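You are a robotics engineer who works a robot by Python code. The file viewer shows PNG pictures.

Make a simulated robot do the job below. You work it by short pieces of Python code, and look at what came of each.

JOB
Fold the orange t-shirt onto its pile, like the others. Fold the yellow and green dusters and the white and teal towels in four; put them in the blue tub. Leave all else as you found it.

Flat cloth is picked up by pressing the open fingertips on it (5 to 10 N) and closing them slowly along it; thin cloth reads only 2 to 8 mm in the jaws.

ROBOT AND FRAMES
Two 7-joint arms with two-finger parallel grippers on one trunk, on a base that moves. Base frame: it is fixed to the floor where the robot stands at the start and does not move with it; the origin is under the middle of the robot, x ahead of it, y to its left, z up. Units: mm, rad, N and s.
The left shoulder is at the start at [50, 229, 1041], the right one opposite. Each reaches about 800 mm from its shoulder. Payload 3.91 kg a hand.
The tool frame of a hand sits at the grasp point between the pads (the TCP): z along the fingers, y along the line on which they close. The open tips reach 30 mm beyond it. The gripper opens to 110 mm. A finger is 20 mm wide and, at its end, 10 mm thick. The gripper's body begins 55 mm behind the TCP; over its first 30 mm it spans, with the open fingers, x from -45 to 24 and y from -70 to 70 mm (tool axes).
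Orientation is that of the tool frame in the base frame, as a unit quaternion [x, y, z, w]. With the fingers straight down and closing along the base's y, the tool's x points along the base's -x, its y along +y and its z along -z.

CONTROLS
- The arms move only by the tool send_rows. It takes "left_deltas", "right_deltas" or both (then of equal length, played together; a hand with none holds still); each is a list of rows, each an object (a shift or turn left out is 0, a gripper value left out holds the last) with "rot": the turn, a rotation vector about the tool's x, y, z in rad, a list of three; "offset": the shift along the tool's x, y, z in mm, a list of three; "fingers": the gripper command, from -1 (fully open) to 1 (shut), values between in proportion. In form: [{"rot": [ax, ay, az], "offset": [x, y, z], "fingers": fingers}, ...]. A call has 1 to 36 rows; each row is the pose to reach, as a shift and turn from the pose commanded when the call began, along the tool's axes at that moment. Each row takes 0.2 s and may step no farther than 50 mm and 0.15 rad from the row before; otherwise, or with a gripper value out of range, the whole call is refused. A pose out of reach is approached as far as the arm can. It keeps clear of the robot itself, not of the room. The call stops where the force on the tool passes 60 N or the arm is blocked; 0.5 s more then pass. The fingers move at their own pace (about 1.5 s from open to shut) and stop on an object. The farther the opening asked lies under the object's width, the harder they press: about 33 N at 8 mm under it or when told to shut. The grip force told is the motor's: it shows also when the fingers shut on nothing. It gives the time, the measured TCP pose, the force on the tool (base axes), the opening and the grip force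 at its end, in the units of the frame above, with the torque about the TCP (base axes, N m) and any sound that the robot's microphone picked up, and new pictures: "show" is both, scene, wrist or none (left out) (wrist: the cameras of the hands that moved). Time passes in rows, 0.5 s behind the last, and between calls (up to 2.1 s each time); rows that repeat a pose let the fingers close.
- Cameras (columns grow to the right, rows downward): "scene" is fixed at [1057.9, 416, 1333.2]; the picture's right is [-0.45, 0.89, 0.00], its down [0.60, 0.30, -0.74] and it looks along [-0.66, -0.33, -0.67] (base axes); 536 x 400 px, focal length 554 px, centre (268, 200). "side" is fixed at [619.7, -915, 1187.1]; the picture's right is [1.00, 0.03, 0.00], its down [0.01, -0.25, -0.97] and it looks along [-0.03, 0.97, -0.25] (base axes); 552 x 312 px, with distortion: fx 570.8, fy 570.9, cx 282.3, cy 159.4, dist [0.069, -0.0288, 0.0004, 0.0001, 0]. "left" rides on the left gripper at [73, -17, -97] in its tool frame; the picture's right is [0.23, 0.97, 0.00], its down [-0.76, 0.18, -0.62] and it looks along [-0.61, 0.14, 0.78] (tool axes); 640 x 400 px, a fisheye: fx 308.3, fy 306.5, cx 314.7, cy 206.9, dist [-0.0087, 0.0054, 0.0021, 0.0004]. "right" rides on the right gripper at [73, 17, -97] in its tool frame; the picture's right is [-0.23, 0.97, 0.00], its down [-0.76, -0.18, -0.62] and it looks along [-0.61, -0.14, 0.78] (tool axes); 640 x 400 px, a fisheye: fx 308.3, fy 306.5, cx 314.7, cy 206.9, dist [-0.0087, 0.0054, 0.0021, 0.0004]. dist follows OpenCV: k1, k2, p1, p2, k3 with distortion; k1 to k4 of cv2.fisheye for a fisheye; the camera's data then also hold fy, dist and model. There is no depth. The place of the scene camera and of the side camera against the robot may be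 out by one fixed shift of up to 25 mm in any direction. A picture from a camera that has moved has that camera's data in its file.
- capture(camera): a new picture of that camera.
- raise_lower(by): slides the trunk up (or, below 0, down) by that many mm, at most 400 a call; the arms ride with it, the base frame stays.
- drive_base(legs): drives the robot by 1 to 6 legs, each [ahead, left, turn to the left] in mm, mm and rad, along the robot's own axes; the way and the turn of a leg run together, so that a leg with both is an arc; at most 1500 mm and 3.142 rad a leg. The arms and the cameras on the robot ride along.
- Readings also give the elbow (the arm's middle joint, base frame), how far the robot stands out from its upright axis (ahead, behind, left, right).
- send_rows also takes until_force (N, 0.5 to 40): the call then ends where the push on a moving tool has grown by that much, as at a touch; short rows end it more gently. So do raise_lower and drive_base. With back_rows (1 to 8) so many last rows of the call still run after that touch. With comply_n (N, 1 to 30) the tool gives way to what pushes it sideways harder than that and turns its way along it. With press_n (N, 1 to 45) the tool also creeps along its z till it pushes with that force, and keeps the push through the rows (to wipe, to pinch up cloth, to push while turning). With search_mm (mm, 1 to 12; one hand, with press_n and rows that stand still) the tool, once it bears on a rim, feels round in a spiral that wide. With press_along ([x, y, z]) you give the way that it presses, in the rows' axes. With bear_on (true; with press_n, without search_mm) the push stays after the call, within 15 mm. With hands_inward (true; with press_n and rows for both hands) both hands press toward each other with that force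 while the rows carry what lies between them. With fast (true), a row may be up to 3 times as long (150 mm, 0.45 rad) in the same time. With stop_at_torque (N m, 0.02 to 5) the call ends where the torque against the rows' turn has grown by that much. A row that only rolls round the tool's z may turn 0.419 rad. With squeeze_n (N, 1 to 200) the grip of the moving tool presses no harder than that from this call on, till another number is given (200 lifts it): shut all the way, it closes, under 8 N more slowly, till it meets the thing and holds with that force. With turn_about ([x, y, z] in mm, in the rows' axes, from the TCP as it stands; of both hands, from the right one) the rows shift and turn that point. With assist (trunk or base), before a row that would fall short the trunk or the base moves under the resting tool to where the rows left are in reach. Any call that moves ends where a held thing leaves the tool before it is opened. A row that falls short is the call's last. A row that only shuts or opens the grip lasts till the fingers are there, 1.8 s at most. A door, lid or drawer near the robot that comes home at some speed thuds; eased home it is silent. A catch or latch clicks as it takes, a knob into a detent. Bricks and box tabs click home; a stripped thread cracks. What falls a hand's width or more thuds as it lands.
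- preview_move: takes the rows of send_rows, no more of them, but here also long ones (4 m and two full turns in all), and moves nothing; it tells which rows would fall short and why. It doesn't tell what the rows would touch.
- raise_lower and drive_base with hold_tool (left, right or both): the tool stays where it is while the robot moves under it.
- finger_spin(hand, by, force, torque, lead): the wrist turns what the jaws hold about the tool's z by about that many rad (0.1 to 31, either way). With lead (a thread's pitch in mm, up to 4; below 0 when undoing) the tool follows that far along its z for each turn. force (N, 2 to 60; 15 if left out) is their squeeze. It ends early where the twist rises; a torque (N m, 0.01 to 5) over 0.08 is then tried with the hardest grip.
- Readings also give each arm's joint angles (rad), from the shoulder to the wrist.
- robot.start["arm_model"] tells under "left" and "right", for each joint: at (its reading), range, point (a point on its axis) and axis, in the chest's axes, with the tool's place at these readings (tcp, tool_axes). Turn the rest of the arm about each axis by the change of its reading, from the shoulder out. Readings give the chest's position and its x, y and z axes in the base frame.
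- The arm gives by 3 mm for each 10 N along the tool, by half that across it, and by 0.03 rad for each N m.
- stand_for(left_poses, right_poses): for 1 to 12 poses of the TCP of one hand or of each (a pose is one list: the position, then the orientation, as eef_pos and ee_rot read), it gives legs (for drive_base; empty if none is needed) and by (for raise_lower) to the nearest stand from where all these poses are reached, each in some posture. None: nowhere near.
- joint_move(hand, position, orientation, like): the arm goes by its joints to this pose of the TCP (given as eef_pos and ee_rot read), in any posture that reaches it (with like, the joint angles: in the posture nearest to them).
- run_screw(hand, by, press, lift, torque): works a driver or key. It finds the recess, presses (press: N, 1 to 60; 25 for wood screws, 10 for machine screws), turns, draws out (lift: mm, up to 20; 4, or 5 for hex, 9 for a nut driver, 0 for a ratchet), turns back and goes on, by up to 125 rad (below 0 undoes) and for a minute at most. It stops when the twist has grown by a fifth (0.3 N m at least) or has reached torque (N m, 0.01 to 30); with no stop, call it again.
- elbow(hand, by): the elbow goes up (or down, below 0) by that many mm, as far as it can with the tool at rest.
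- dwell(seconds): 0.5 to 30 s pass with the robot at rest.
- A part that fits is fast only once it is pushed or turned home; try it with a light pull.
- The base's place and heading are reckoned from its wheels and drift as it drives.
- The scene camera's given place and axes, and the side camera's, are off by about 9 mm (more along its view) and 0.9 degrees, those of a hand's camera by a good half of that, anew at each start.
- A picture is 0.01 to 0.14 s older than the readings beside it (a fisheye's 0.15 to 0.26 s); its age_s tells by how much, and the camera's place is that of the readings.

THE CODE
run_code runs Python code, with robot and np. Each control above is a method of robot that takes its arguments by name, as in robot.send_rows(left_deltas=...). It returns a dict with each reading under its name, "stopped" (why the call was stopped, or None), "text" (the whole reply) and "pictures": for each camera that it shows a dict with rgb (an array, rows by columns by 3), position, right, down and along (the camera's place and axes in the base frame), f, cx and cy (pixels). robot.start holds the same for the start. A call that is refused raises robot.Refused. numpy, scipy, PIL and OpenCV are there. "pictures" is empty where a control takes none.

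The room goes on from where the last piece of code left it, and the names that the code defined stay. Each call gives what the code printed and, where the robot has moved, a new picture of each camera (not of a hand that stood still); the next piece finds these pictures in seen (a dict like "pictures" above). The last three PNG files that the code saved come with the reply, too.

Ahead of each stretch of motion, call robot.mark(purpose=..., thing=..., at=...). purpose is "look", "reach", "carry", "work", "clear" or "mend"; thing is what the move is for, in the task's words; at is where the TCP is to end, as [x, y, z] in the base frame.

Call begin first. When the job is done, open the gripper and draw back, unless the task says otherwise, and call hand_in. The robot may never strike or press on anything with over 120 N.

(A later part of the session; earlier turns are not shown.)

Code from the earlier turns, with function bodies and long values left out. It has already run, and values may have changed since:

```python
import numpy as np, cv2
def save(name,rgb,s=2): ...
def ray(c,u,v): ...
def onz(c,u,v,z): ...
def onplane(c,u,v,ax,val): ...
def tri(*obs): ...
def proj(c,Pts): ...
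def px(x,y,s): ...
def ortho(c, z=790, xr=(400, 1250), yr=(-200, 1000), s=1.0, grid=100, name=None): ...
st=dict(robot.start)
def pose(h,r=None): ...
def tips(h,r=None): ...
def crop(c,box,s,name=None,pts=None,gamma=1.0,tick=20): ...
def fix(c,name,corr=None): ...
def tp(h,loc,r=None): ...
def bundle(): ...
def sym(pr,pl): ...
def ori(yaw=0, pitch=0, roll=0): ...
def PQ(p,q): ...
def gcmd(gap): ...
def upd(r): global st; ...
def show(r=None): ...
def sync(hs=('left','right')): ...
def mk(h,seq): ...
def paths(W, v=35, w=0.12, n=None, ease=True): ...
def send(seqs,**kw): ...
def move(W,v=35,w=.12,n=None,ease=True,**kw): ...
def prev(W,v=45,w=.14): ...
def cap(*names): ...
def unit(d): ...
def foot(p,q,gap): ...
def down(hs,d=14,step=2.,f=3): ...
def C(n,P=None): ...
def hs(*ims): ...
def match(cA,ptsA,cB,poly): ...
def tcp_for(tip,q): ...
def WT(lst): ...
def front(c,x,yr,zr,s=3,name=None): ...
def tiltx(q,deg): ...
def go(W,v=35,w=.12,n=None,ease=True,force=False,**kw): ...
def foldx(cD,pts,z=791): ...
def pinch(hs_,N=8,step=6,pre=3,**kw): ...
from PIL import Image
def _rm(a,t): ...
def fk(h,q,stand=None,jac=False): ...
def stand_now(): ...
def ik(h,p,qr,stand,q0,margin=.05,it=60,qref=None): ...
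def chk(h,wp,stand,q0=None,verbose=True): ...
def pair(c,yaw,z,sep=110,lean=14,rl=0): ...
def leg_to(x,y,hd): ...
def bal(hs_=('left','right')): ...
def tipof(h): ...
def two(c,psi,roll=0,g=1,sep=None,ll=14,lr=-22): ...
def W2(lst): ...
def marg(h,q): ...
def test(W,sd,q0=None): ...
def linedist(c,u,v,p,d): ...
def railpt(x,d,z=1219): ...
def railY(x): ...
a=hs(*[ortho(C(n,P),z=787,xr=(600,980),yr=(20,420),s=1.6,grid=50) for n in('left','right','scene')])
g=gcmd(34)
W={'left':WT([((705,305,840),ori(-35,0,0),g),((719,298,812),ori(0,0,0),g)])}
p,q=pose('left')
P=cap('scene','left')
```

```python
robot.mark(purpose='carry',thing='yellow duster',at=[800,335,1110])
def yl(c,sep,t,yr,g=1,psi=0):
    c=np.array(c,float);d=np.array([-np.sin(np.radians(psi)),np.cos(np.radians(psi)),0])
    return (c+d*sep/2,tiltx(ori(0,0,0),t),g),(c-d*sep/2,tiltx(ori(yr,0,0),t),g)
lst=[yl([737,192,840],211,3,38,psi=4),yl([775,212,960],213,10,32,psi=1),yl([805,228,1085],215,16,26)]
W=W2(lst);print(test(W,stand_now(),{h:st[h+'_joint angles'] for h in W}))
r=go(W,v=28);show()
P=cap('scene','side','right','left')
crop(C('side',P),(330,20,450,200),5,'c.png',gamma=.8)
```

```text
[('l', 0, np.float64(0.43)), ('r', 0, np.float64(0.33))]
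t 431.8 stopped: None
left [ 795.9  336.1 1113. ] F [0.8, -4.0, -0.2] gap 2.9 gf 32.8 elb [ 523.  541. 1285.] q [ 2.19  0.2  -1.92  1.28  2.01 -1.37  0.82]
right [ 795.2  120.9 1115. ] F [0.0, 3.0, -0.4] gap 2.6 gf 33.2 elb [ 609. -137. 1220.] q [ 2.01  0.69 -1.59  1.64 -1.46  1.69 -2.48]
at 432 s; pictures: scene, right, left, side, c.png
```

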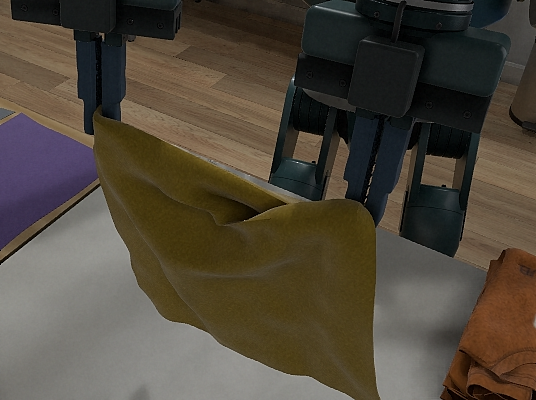

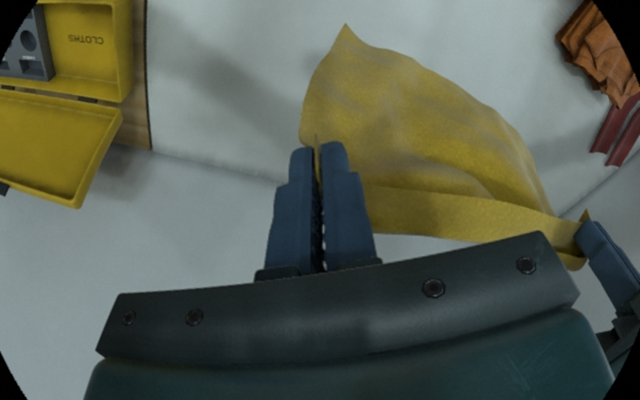

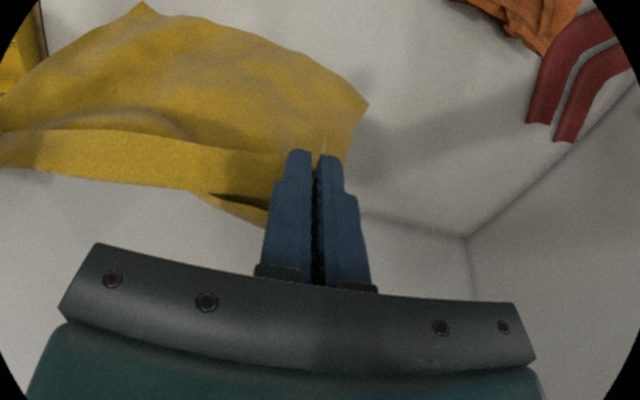

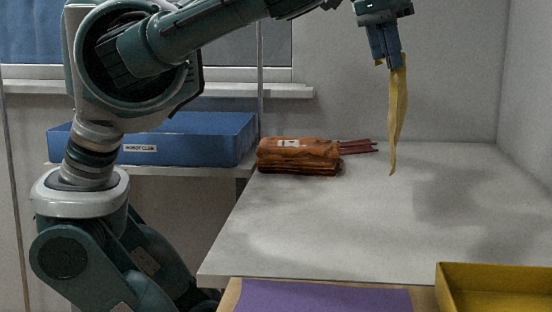

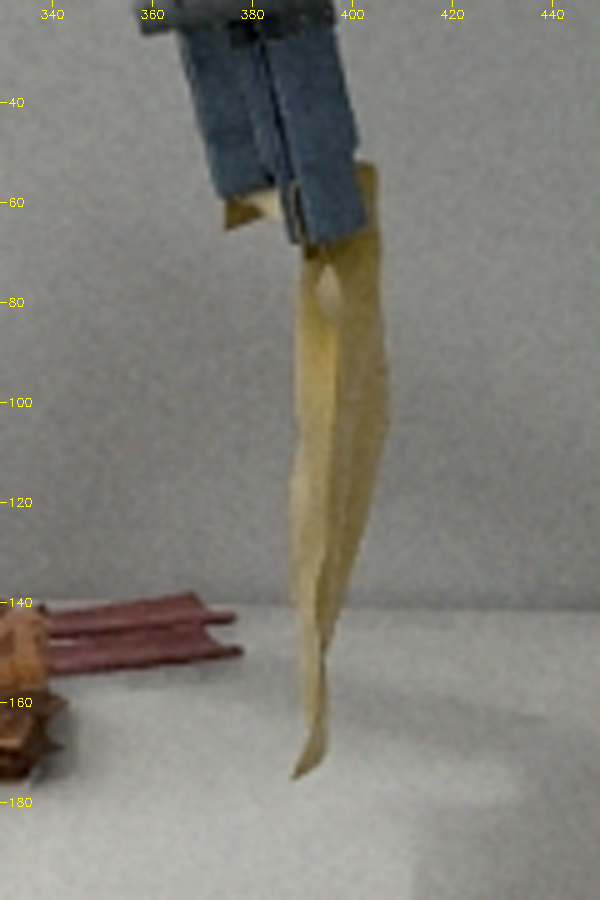

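```python
robot.mark(purpose='work',thing='yellow duster',at=[578,345,828])
lst=[yl([838,234,1030],212,20,26),yl([815,238,980],212,22,28),yl([725,240,885],212,22,34),yl([640,240,822],212,18,42),yl([585,240,800],212,12,48)]
W=W2(lst);print(test(W,stand_now(),{h:st[h+'_joint angles'] for h in W}))
r=go(W,v=28);show()
P=cap('scene','side','right','left')
ortho(C('scene',P),z=787,xr=(520,900),yr=(60,440),s=2.2,grid=20,name='a.png')
crop(C('side',P),(240,150,420,250),6,'c.png',gamma=.8)
```

```text
[('l', 0, np.float64(0.23)), ('r', 10, np.float64(0.1))]
t 435.6 stopped: None
left [577.9 347.8 827.6] F [0.8, -0.2, -0.1] gap 2.6 gf 33.2 elb [ 548.  584. 1200.] q [ 1.92  0.31 -2.28  2.26  1.2  -0.95  1.84]
right [578.4 134.7 828.8] F [0.1, -0.6, 0.0] gap 2.6 gf 32.5 elb [ 629. -140. 1095.] q [ 1.54  0.71 -1.98  2.45 -2.12  1.41 -1.97]
at 436 s; pictures: scene, right, left, side, a.png, c.png
```

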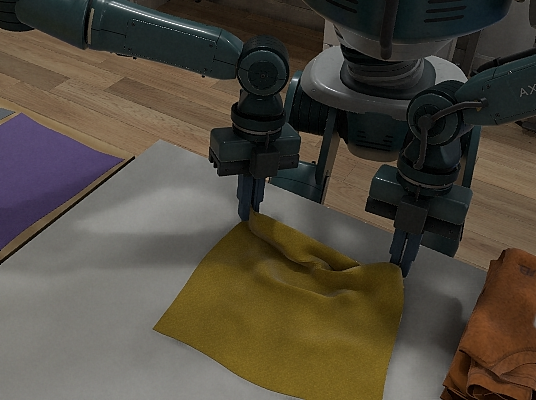

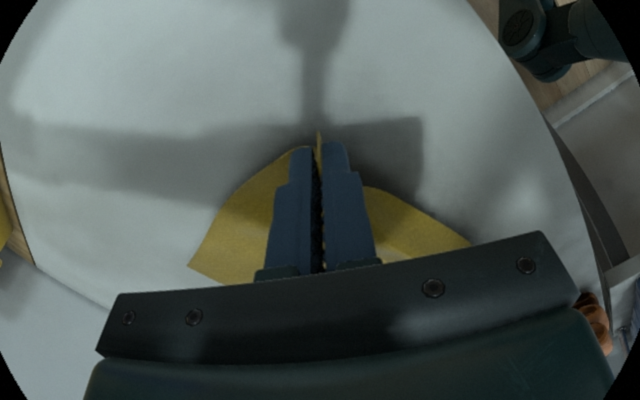

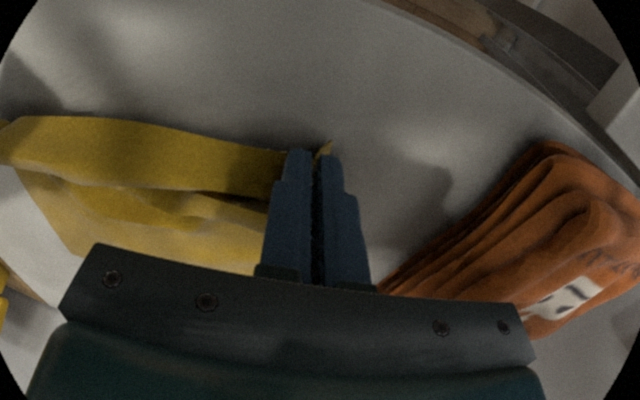

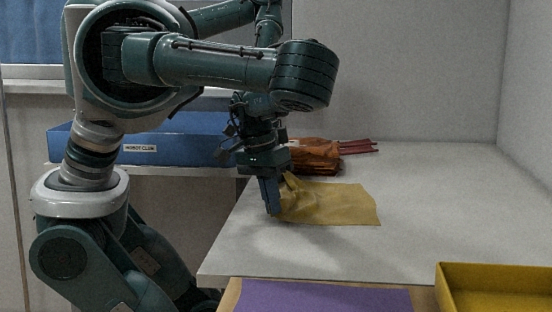

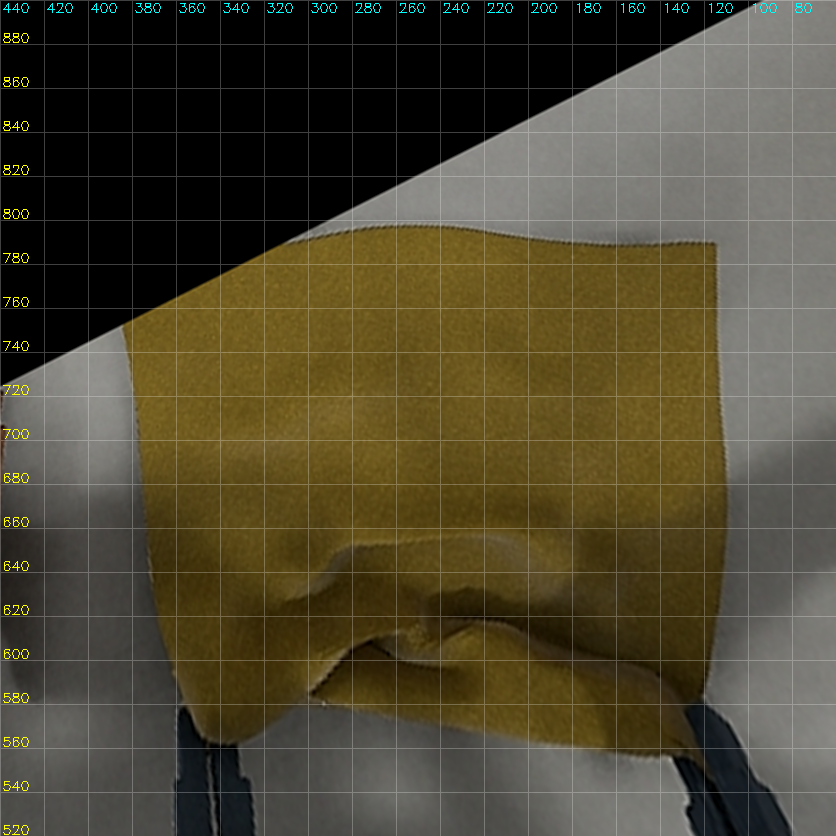

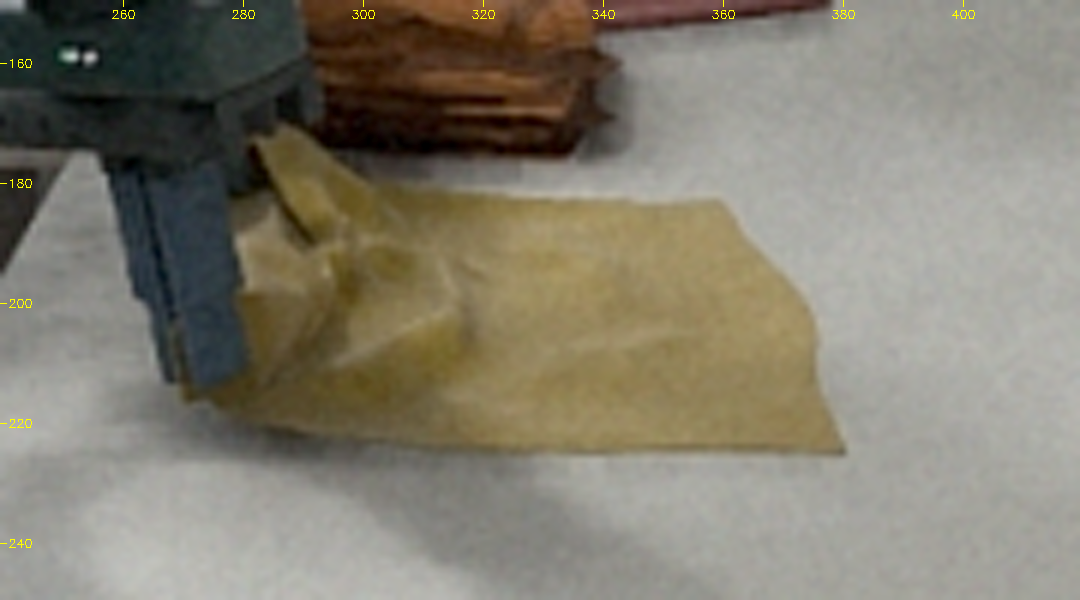

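```python
robot.mark(purpose='clear',thing='yellow duster',at=[565,360,870])
lst=[yl([575,240,797],212,6,48),yl([570,240,797],222,4,48,g=gcmd(18)),yl([566,240,802],240,2,48,g=gcmd(38)),yl([568,240,850],244,2,40,g=gcmd(38))]
r=go(W2(lst),v=8,w=.08);show()
P=cap('scene','side','right','left')
ortho(C('scene',P),z=787,xr=(480,860),yr=(60,440),s=2.2,grid=20,name='a.png')
crop(C('side',P),(220,150,400,250),6,'c.png',gamma=.8)
```

```text
t 438.2 stopped: None
left [565.7 364.  878.1] F [0.5, -0.3, -0.4] gap 38.4 gf 0.0 elb [ 519.  616. 1227.] q [ 2.02  0.44 -2.19  2.26  1.62 -1.    1.51]
right [566.7 118.7 879.1] F [-0.3, -0.7, -0.1] gap 38.1 gf 0.1 elb [ 610. -172. 1126.] q [ 1.66  0.83 -1.86  2.47 -1.74  1.4  -2.02]
at 438 s; pictures: scene, right, left, side, a.png, c.png
```

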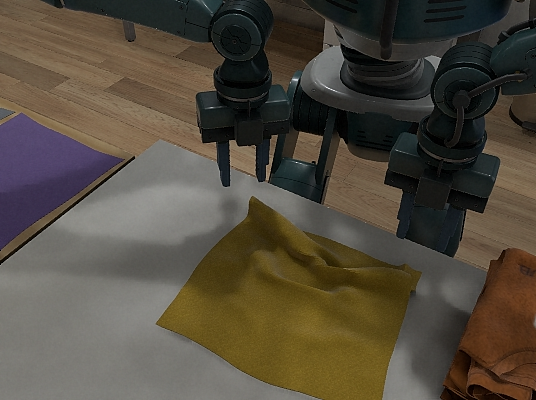

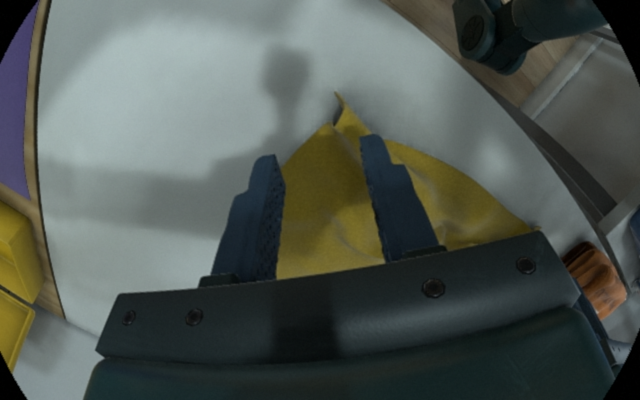

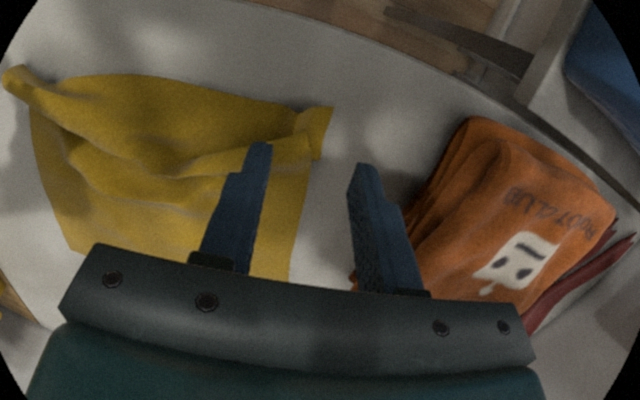

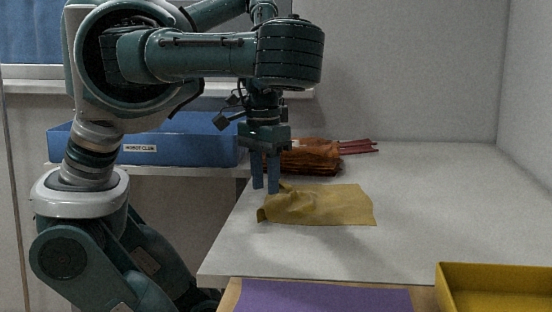

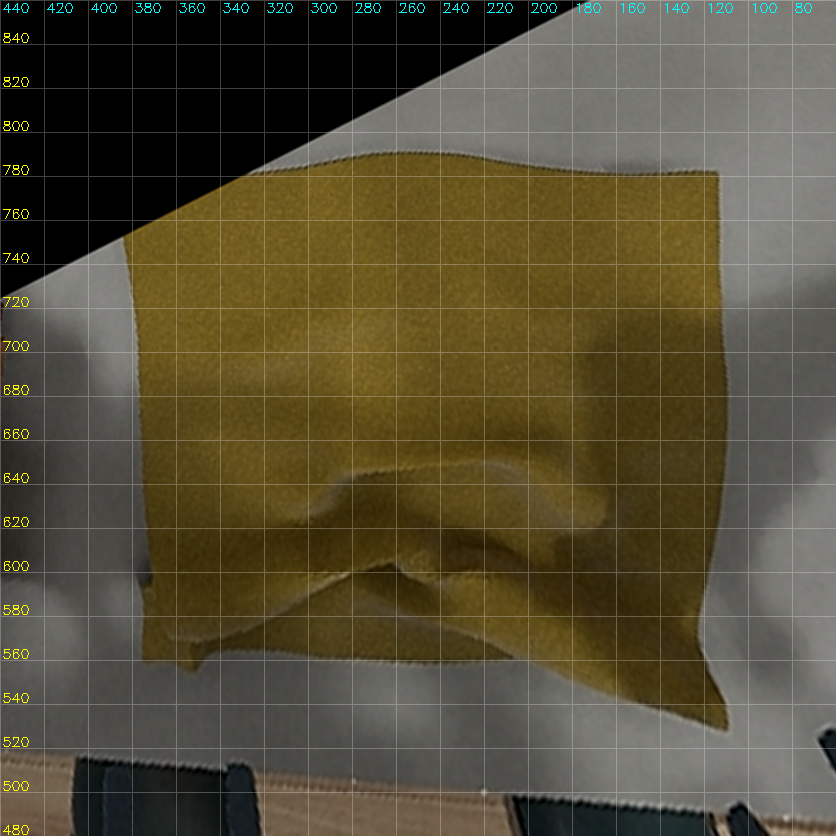

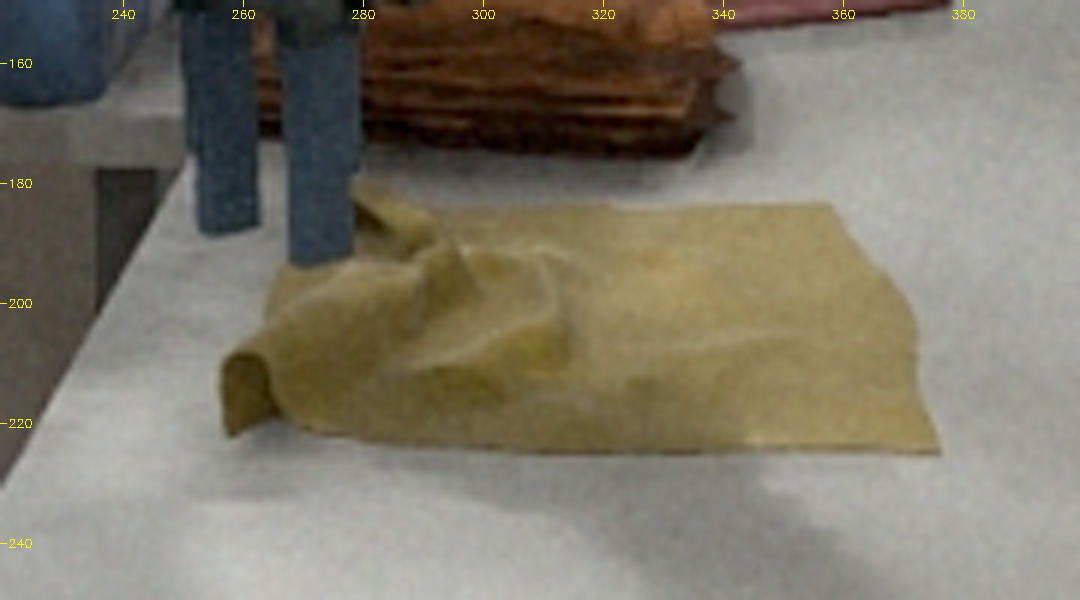

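```python
robot.mark(purpose='reach',thing='yellow duster',at=[641,356,815])
g=gcmd(36)
W={'left':WT([((610,360,850),ori(-50,0,0),g),((640,356,822),ori(-90,0,0),g)]),
   'right':WT([((610,128,855),ori(-30,0,0),g),((644,137,822),ori(-90,0,0),g)])}
r=go(W,v=22,w=.14);show()
P=cap('scene','side','right','left')
a=hs(*[ortho(C(n,P),z=785,xr=(520,820),yr=(80,420),s=1.8,grid=20) for n in('left','right','scene')]);Image.fromarray(a).save('a.png')
```

```text
t 442.3 stopped: None
left [639.  358.  850.6] F [0.4, -0.3, -0.4] gap 35.2 gf 0.0 elb [ 542.  607. 1180.] q [ 1.84  0.4  -2.12  1.94  1.67 -1.08 -0.3 ]
right [643.8 136.6 851.8] F [-0.1, -0.9, 0.1] gap 35.2 gf 0.1 elb [ 620. -157. 1101.] q [ 1.54  0.78 -1.79  2.15 -1.72  1.38 -0.01]
at 442 s; pictures: scene, right, left, side, a.png
```

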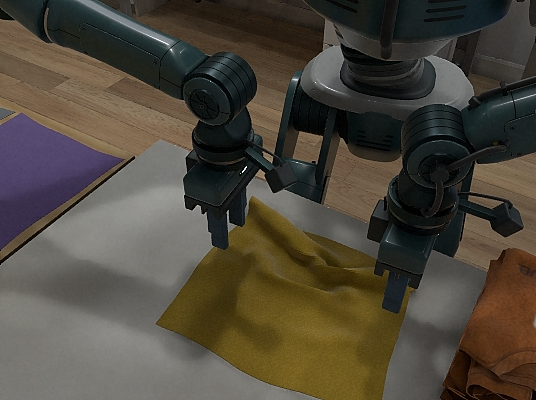

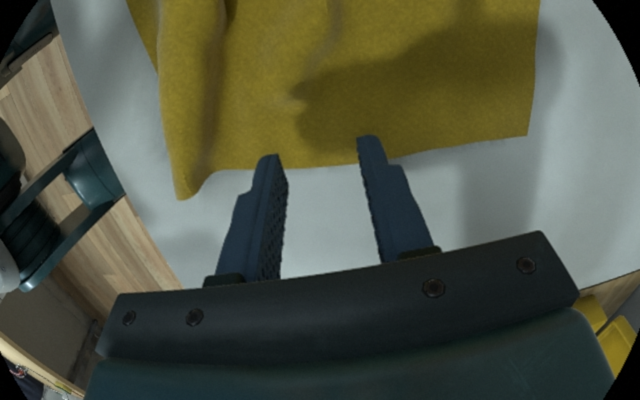

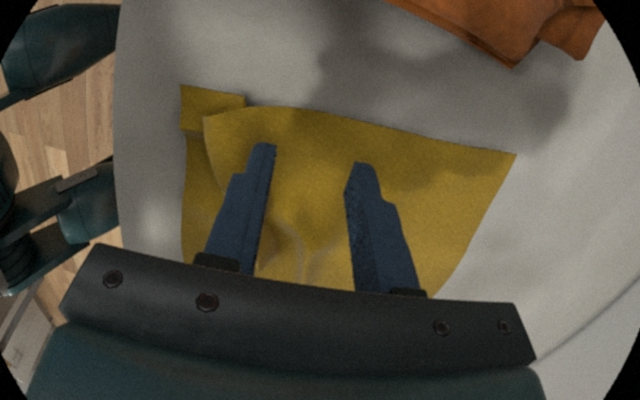

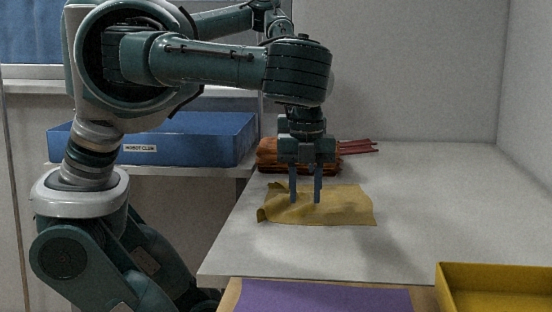

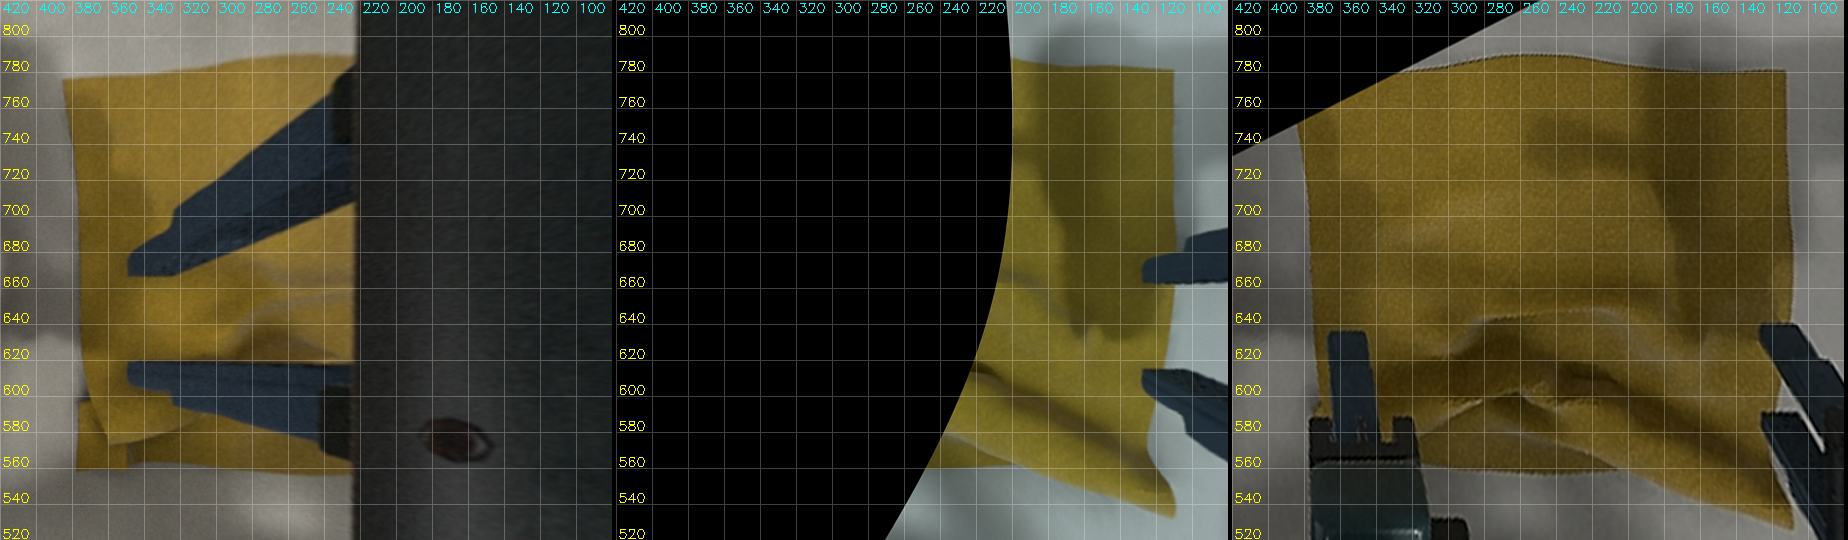

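```python
W={'left':WT([((639,357,805),ori(-90,0,0),g),((639,357,790),ori(-90,0,0),g)]),
   'right':WT([((644,135,805),ori(-90,0,0),g),((644,135,790),ori(-90,0,0),g)])}
r=go(W,v=16)
r=down(['left','right'],d=10);show()
robot.mark(purpose='work',thing='yellow duster',at=[639,357,814])
r=pinch(['left','right'],N=8);show()
if min(st['left_finger_gap'],st['right_finger_gap'])>1:
    robot.mark(purpose='work',thing='yellow duster',at=[735,357,985])
    k=dict(ll=0,lr=0);SEP=np.linalg.norm((tipof('left')-tipof('right'))[:2])+2
    r=go(W2([two([648,246,830],-89,2,**k),two([700,248,915],-90,10,**k),two([745,250,955],-90,16,**k)]),v=25);show()
P=cap('scene','side','right','left')
crop(C('side',P),(300,80,420,220),6,'c.png',gamma=.8)
```

```text
t 445.1 stopped: stopped in row 5 (left hand): the force on the tool changed by as much as was asked; the commanded pose now lies on the row's line, as far along as the tool got
left [638.5 358.1 814. ] F [0.8, 0.3, 0.6] gap 35.2 gf 0.1 elb [ 550.  600. 1160.] q [ 1.77  0.37 -2.16  1.9   1.59 -1.02 -0.27]
right [643.5 135.4 813.8] F [-0.1, -1.1, 0.8] gap 35.2 gf 0.5 elb [ 620. -154. 1082.] q [ 1.46  0.76 -1.84  2.11 -1.82  1.32 -0.01]
t 448.5 stopped: None
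left [638.6 358.  813.7] F [-0.1, 0.8, 8.3] gap 2.2 gf 33.3 elb [ 551.  600. 1159.] q [ 1.77  0.37 -2.16  1.9   1.58 -1.02 -0.27]
right [643.8 135.7 813.4] F [0.5, -1.5, 7.4] gap 2.6 gf 32.8 elb [ 620. -155. 1081.] q [ 1.46  0.76 -1.83  2.11 -1.83  1.32 -0.  ]
t 451.1 stopped: None
left [736.4 362.4 982.2] F [0.8, -0.1, -0.8] gap 2.2 gf 33.3 elb [ 522.  606. 1234.] q [ 2.04  0.42 -1.97  1.76  1.7  -1.18 -0.44]
right [736.6 137.  985.8] F [-0.1, -0.8, 0.0] gap 2.6 gf 32.9 elb [ 616. -156. 1162.] q [ 1.8   0.77 -1.64  2.02 -1.66  1.53 -0.15]
at 451 s; pictures: scene, right, left, side, c.png
```

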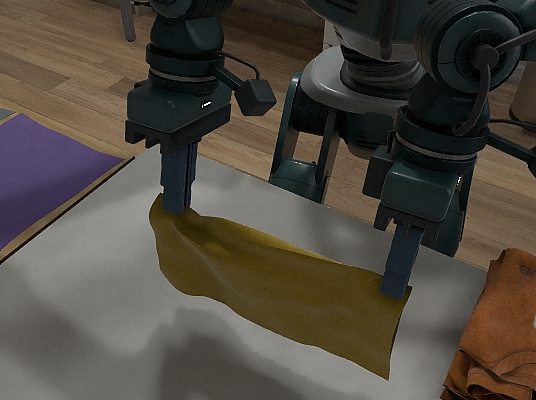

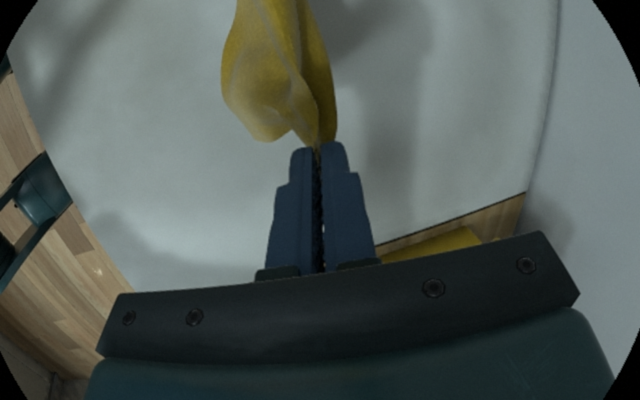

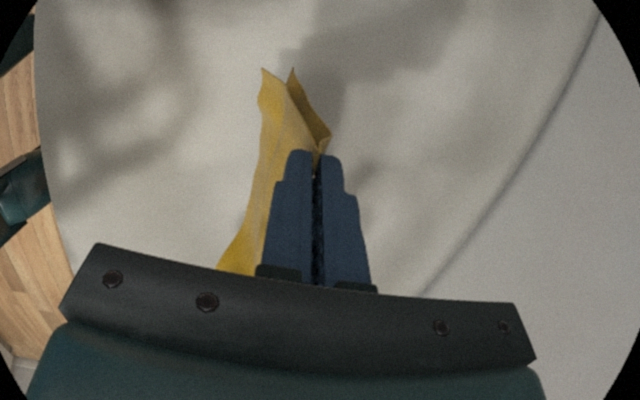

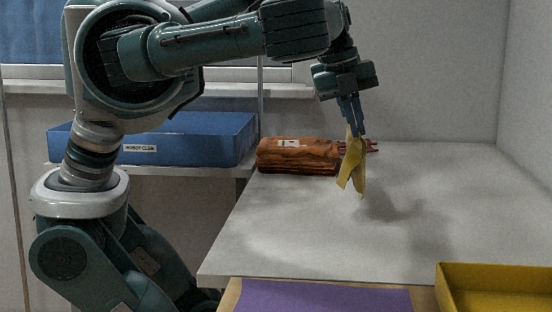

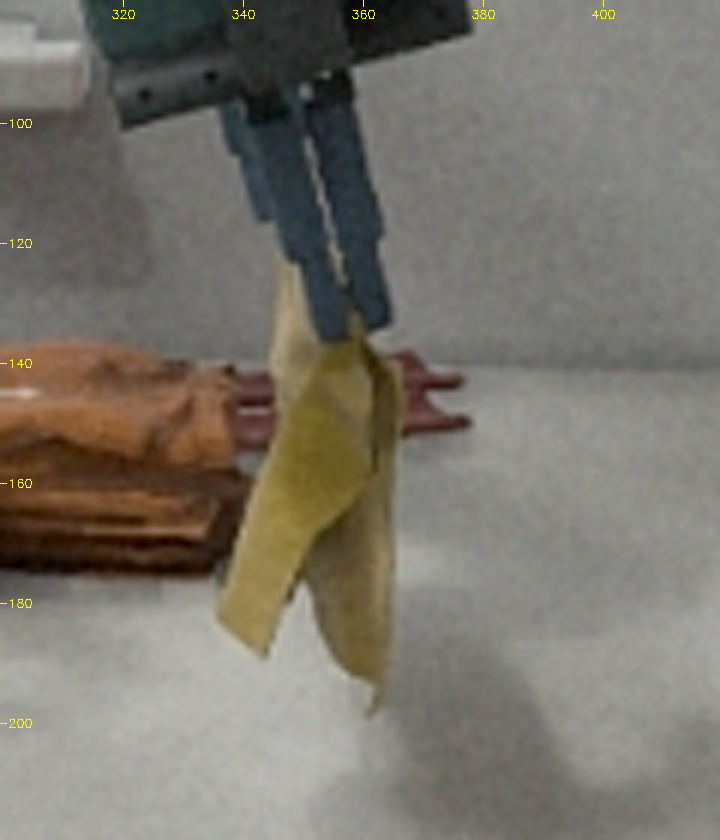

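```python
P=cap('scene','side','right','left')
a=crop(C('right',P),(180,0,380,200),4,gamma=.8);b=crop(C('left',P),(180,40,380,240),4,gamma=.8);Image.fromarray(hs(a,b)).save('a.png')
crop(C('scene',P),(130,170,430,400),4,'b.png',gamma=.7)
crop(C('side',P),(320,120,385,210),10,'c.png',gamma=.8,tick=10)
```

```text
at 453 s; pictures: a.png, b.png, c.png
```

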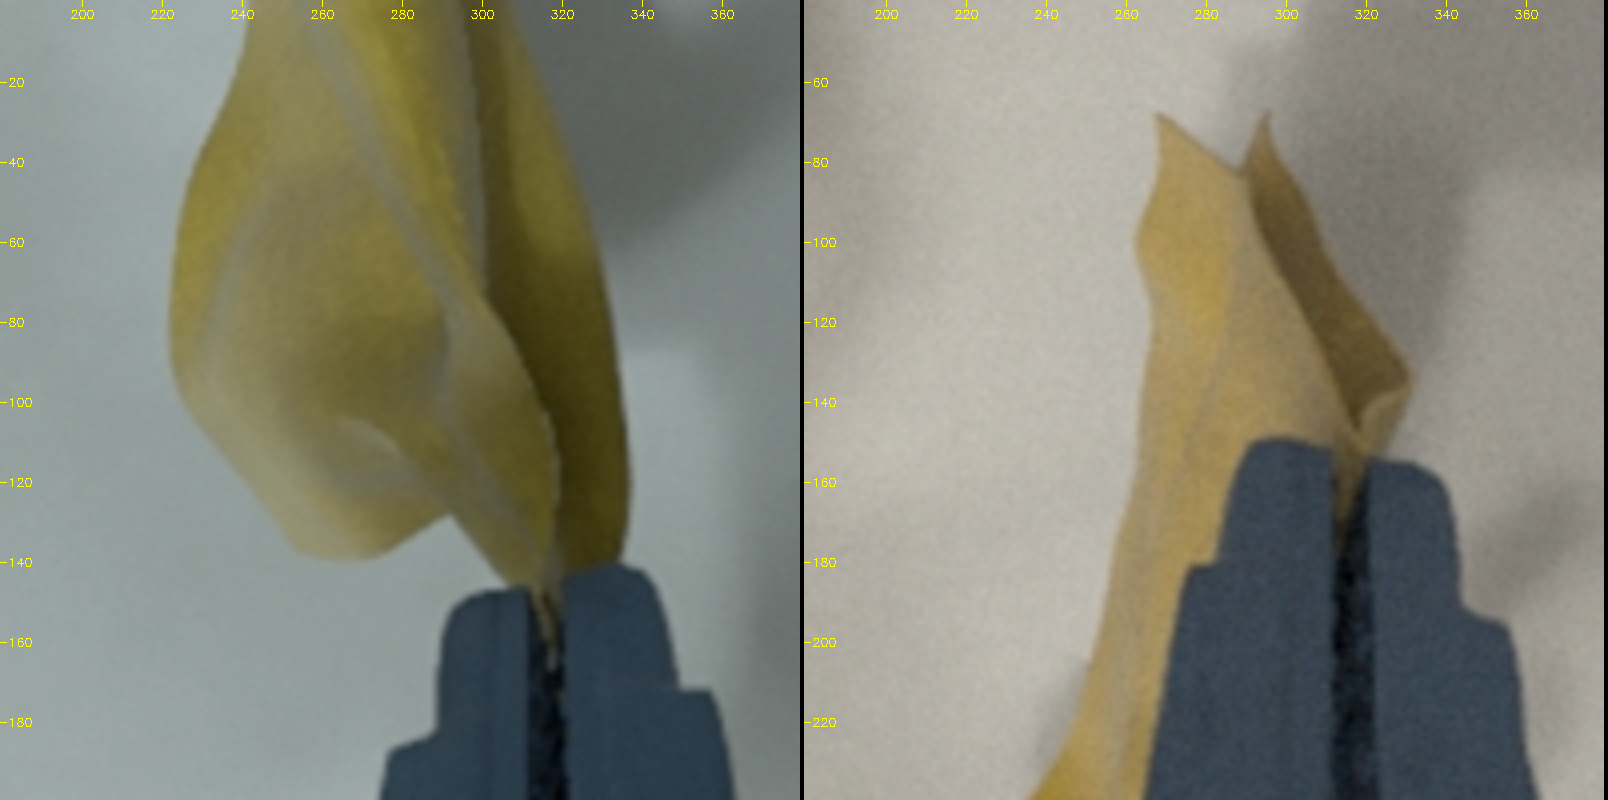

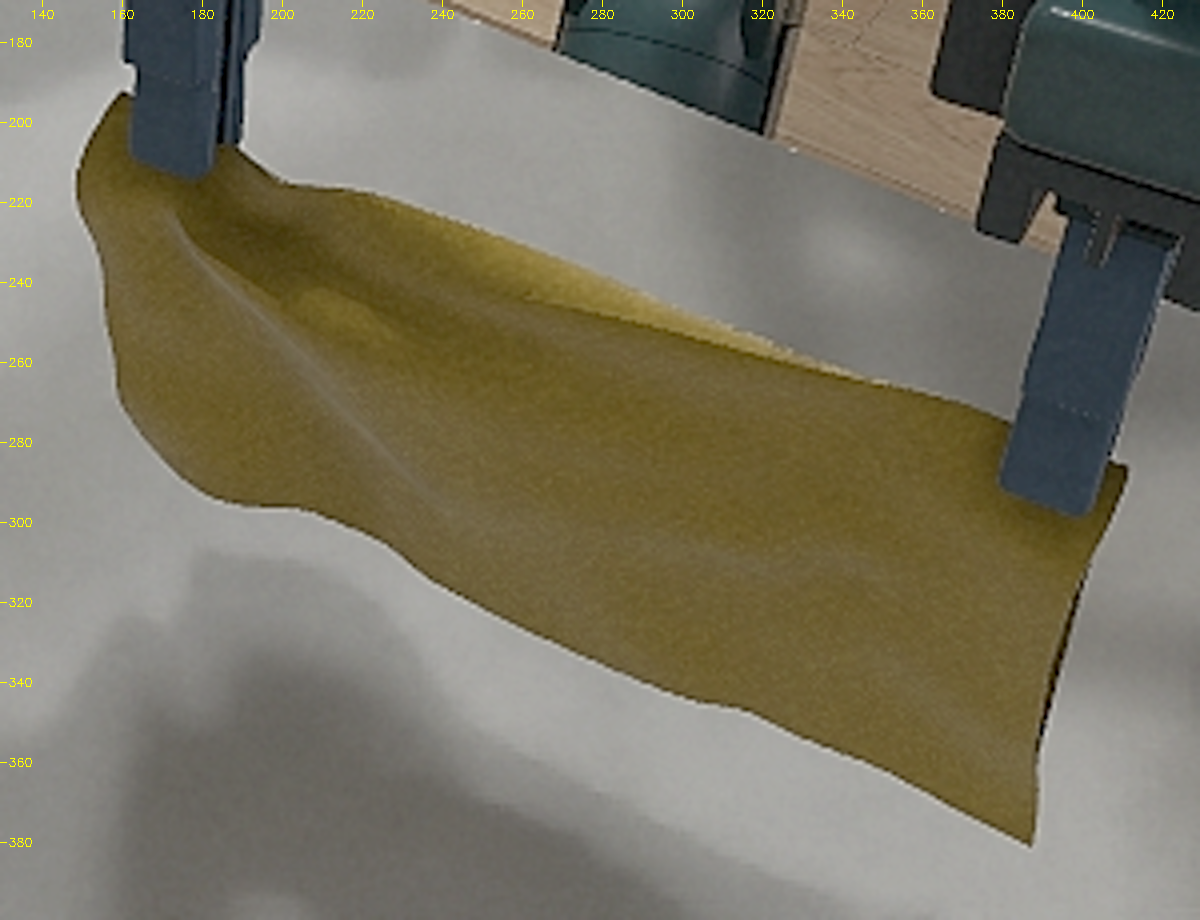

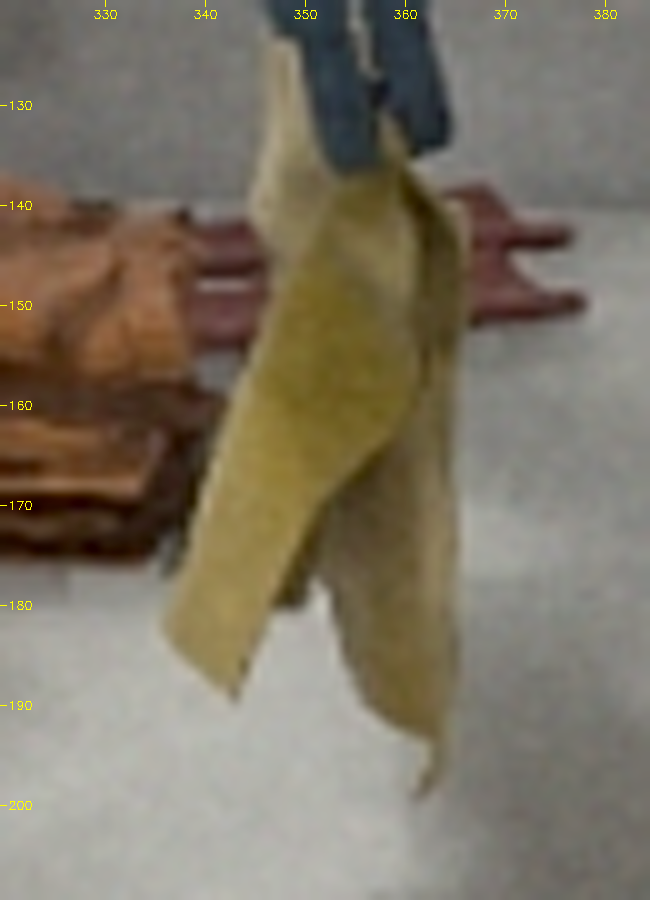

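```python
show()
print(SEP)
```

```text
t 451.1 stopped: None
left [736.4 362.4 982.2] F [0.8, -0.1, -0.8] gap 2.2 gf 33.3 elb [ 522.  606. 1234.] q [ 2.04  0.42 -1.97  1.76  1.7  -1.18 -0.44]
right [736.6 137.  985.8] F [-0.1, -0.8, 0.0] gap 2.6 gf 32.9 elb [ 616. -156. 1162.] q [ 1.8   0.77 -1.64  2.02 -1.66  1.53 -0.15]
224.19423225950987
at 453 s; pictures: none, as the robot has not moved
```

```python
P=cap('scene','side','left','right')
for n in P: print(n,P[n]['rgb'].shape)
a=crop(C('scene',P),(0,0,536,400),2,'a.png')
b=crop(C('side',P),(0,0,552,312),2,'b.png')
c=np.hstack([P['left']['rgb'],P['right']['rgb']]);Image.fromarray(c).save('c.png')
```

```text
scene (400, 536, 3)
side (312, 552, 3)
left (400, 640, 3)
right (400, 640, 3)
at 453 s; pictures: a.png, b.png, c.png
```

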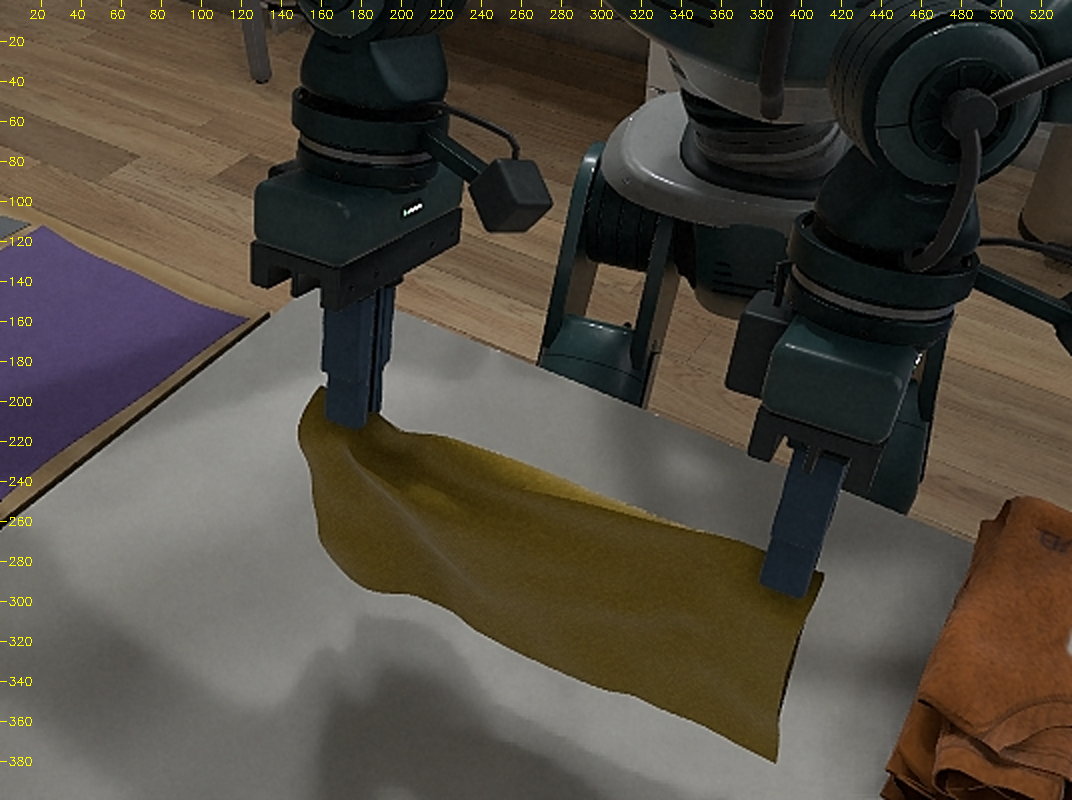

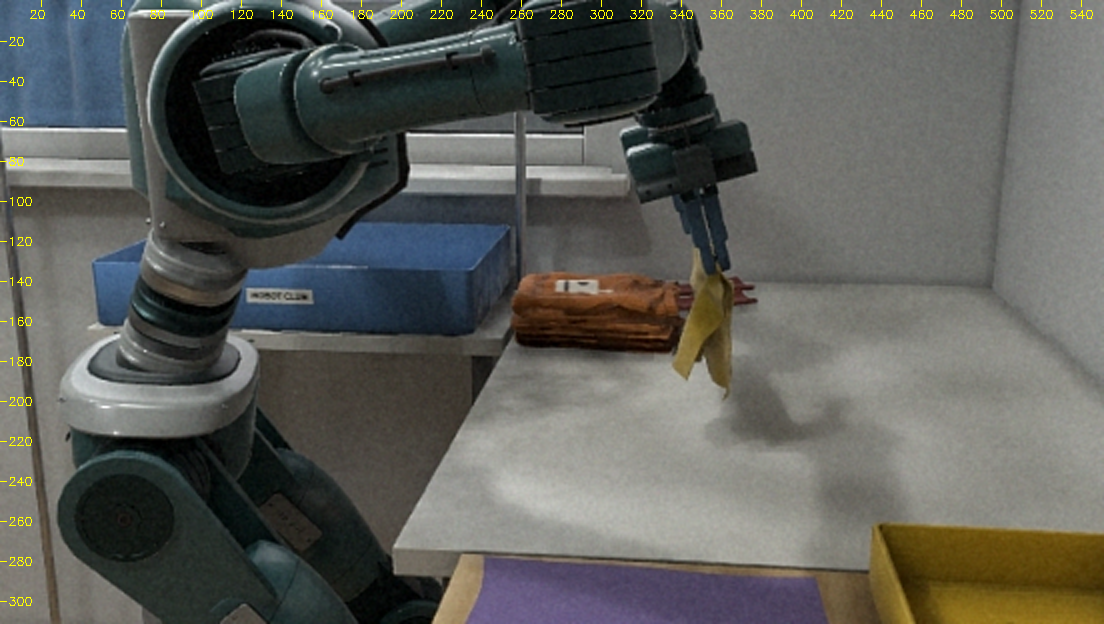

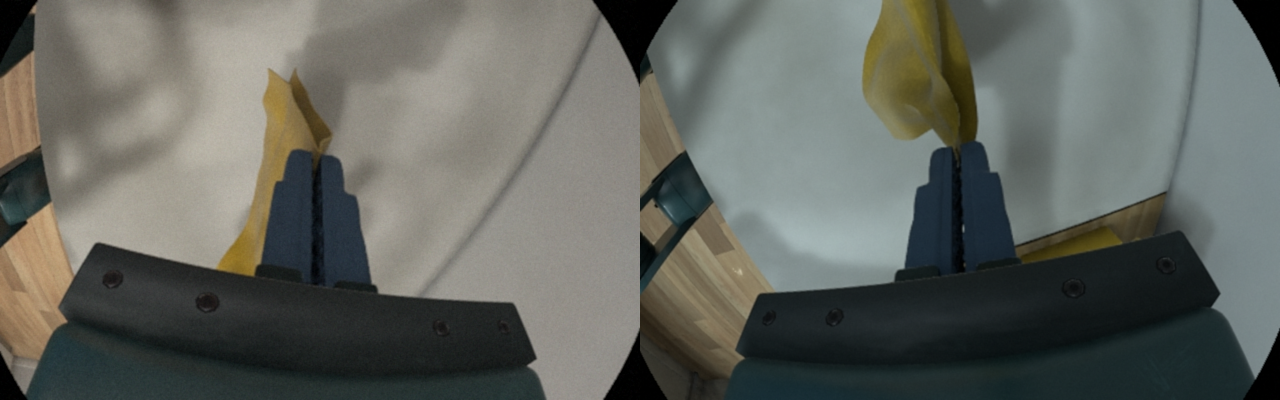

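```python
k=dict(ll=0,lr=0)
SEP=226
W=W2([two([795,250,928],-90,30,**k),two([770,250,897],-90,36,**k),two([715,250,862],-90,38,**k)])
robot.mark(purpose='work',thing='yellow duster',at=[700,250,885])
r=go(W,v=22,w=.1)
show()
P=cap('scene','side','left','right')
a=crop(C('scene',P),(60,120,500,400),2.5,'a.png')
b=crop(C('side',P),(270,110,430,240),6,'b.png',gamma=.8)
c=np.hstack([P['left']['rgb'],P['right']['rgb']]);Image.fromarray(c).save('c.png')
```

```text
t 454.8 stopped: None
left [696.3 363.4 883.7] F [1.0, -0.9, -1.0] gap 2.2 gf 32.9 elb [ 533.  617. 1190.] q [ 1.89  0.44 -2.18  2.16  0.8  -1.08  0.28]
right [695.9 136.6 887.4] F [0.0, -0.6, -0.1] gap 2.2 gf 32.9 elb [ 623. -153. 1106.] q [ 1.58  0.76 -1.88  2.36 -2.44  1.53  0.31]
at 455 s; pictures: scene, right, left, side, a.png, b.png, c.png
```

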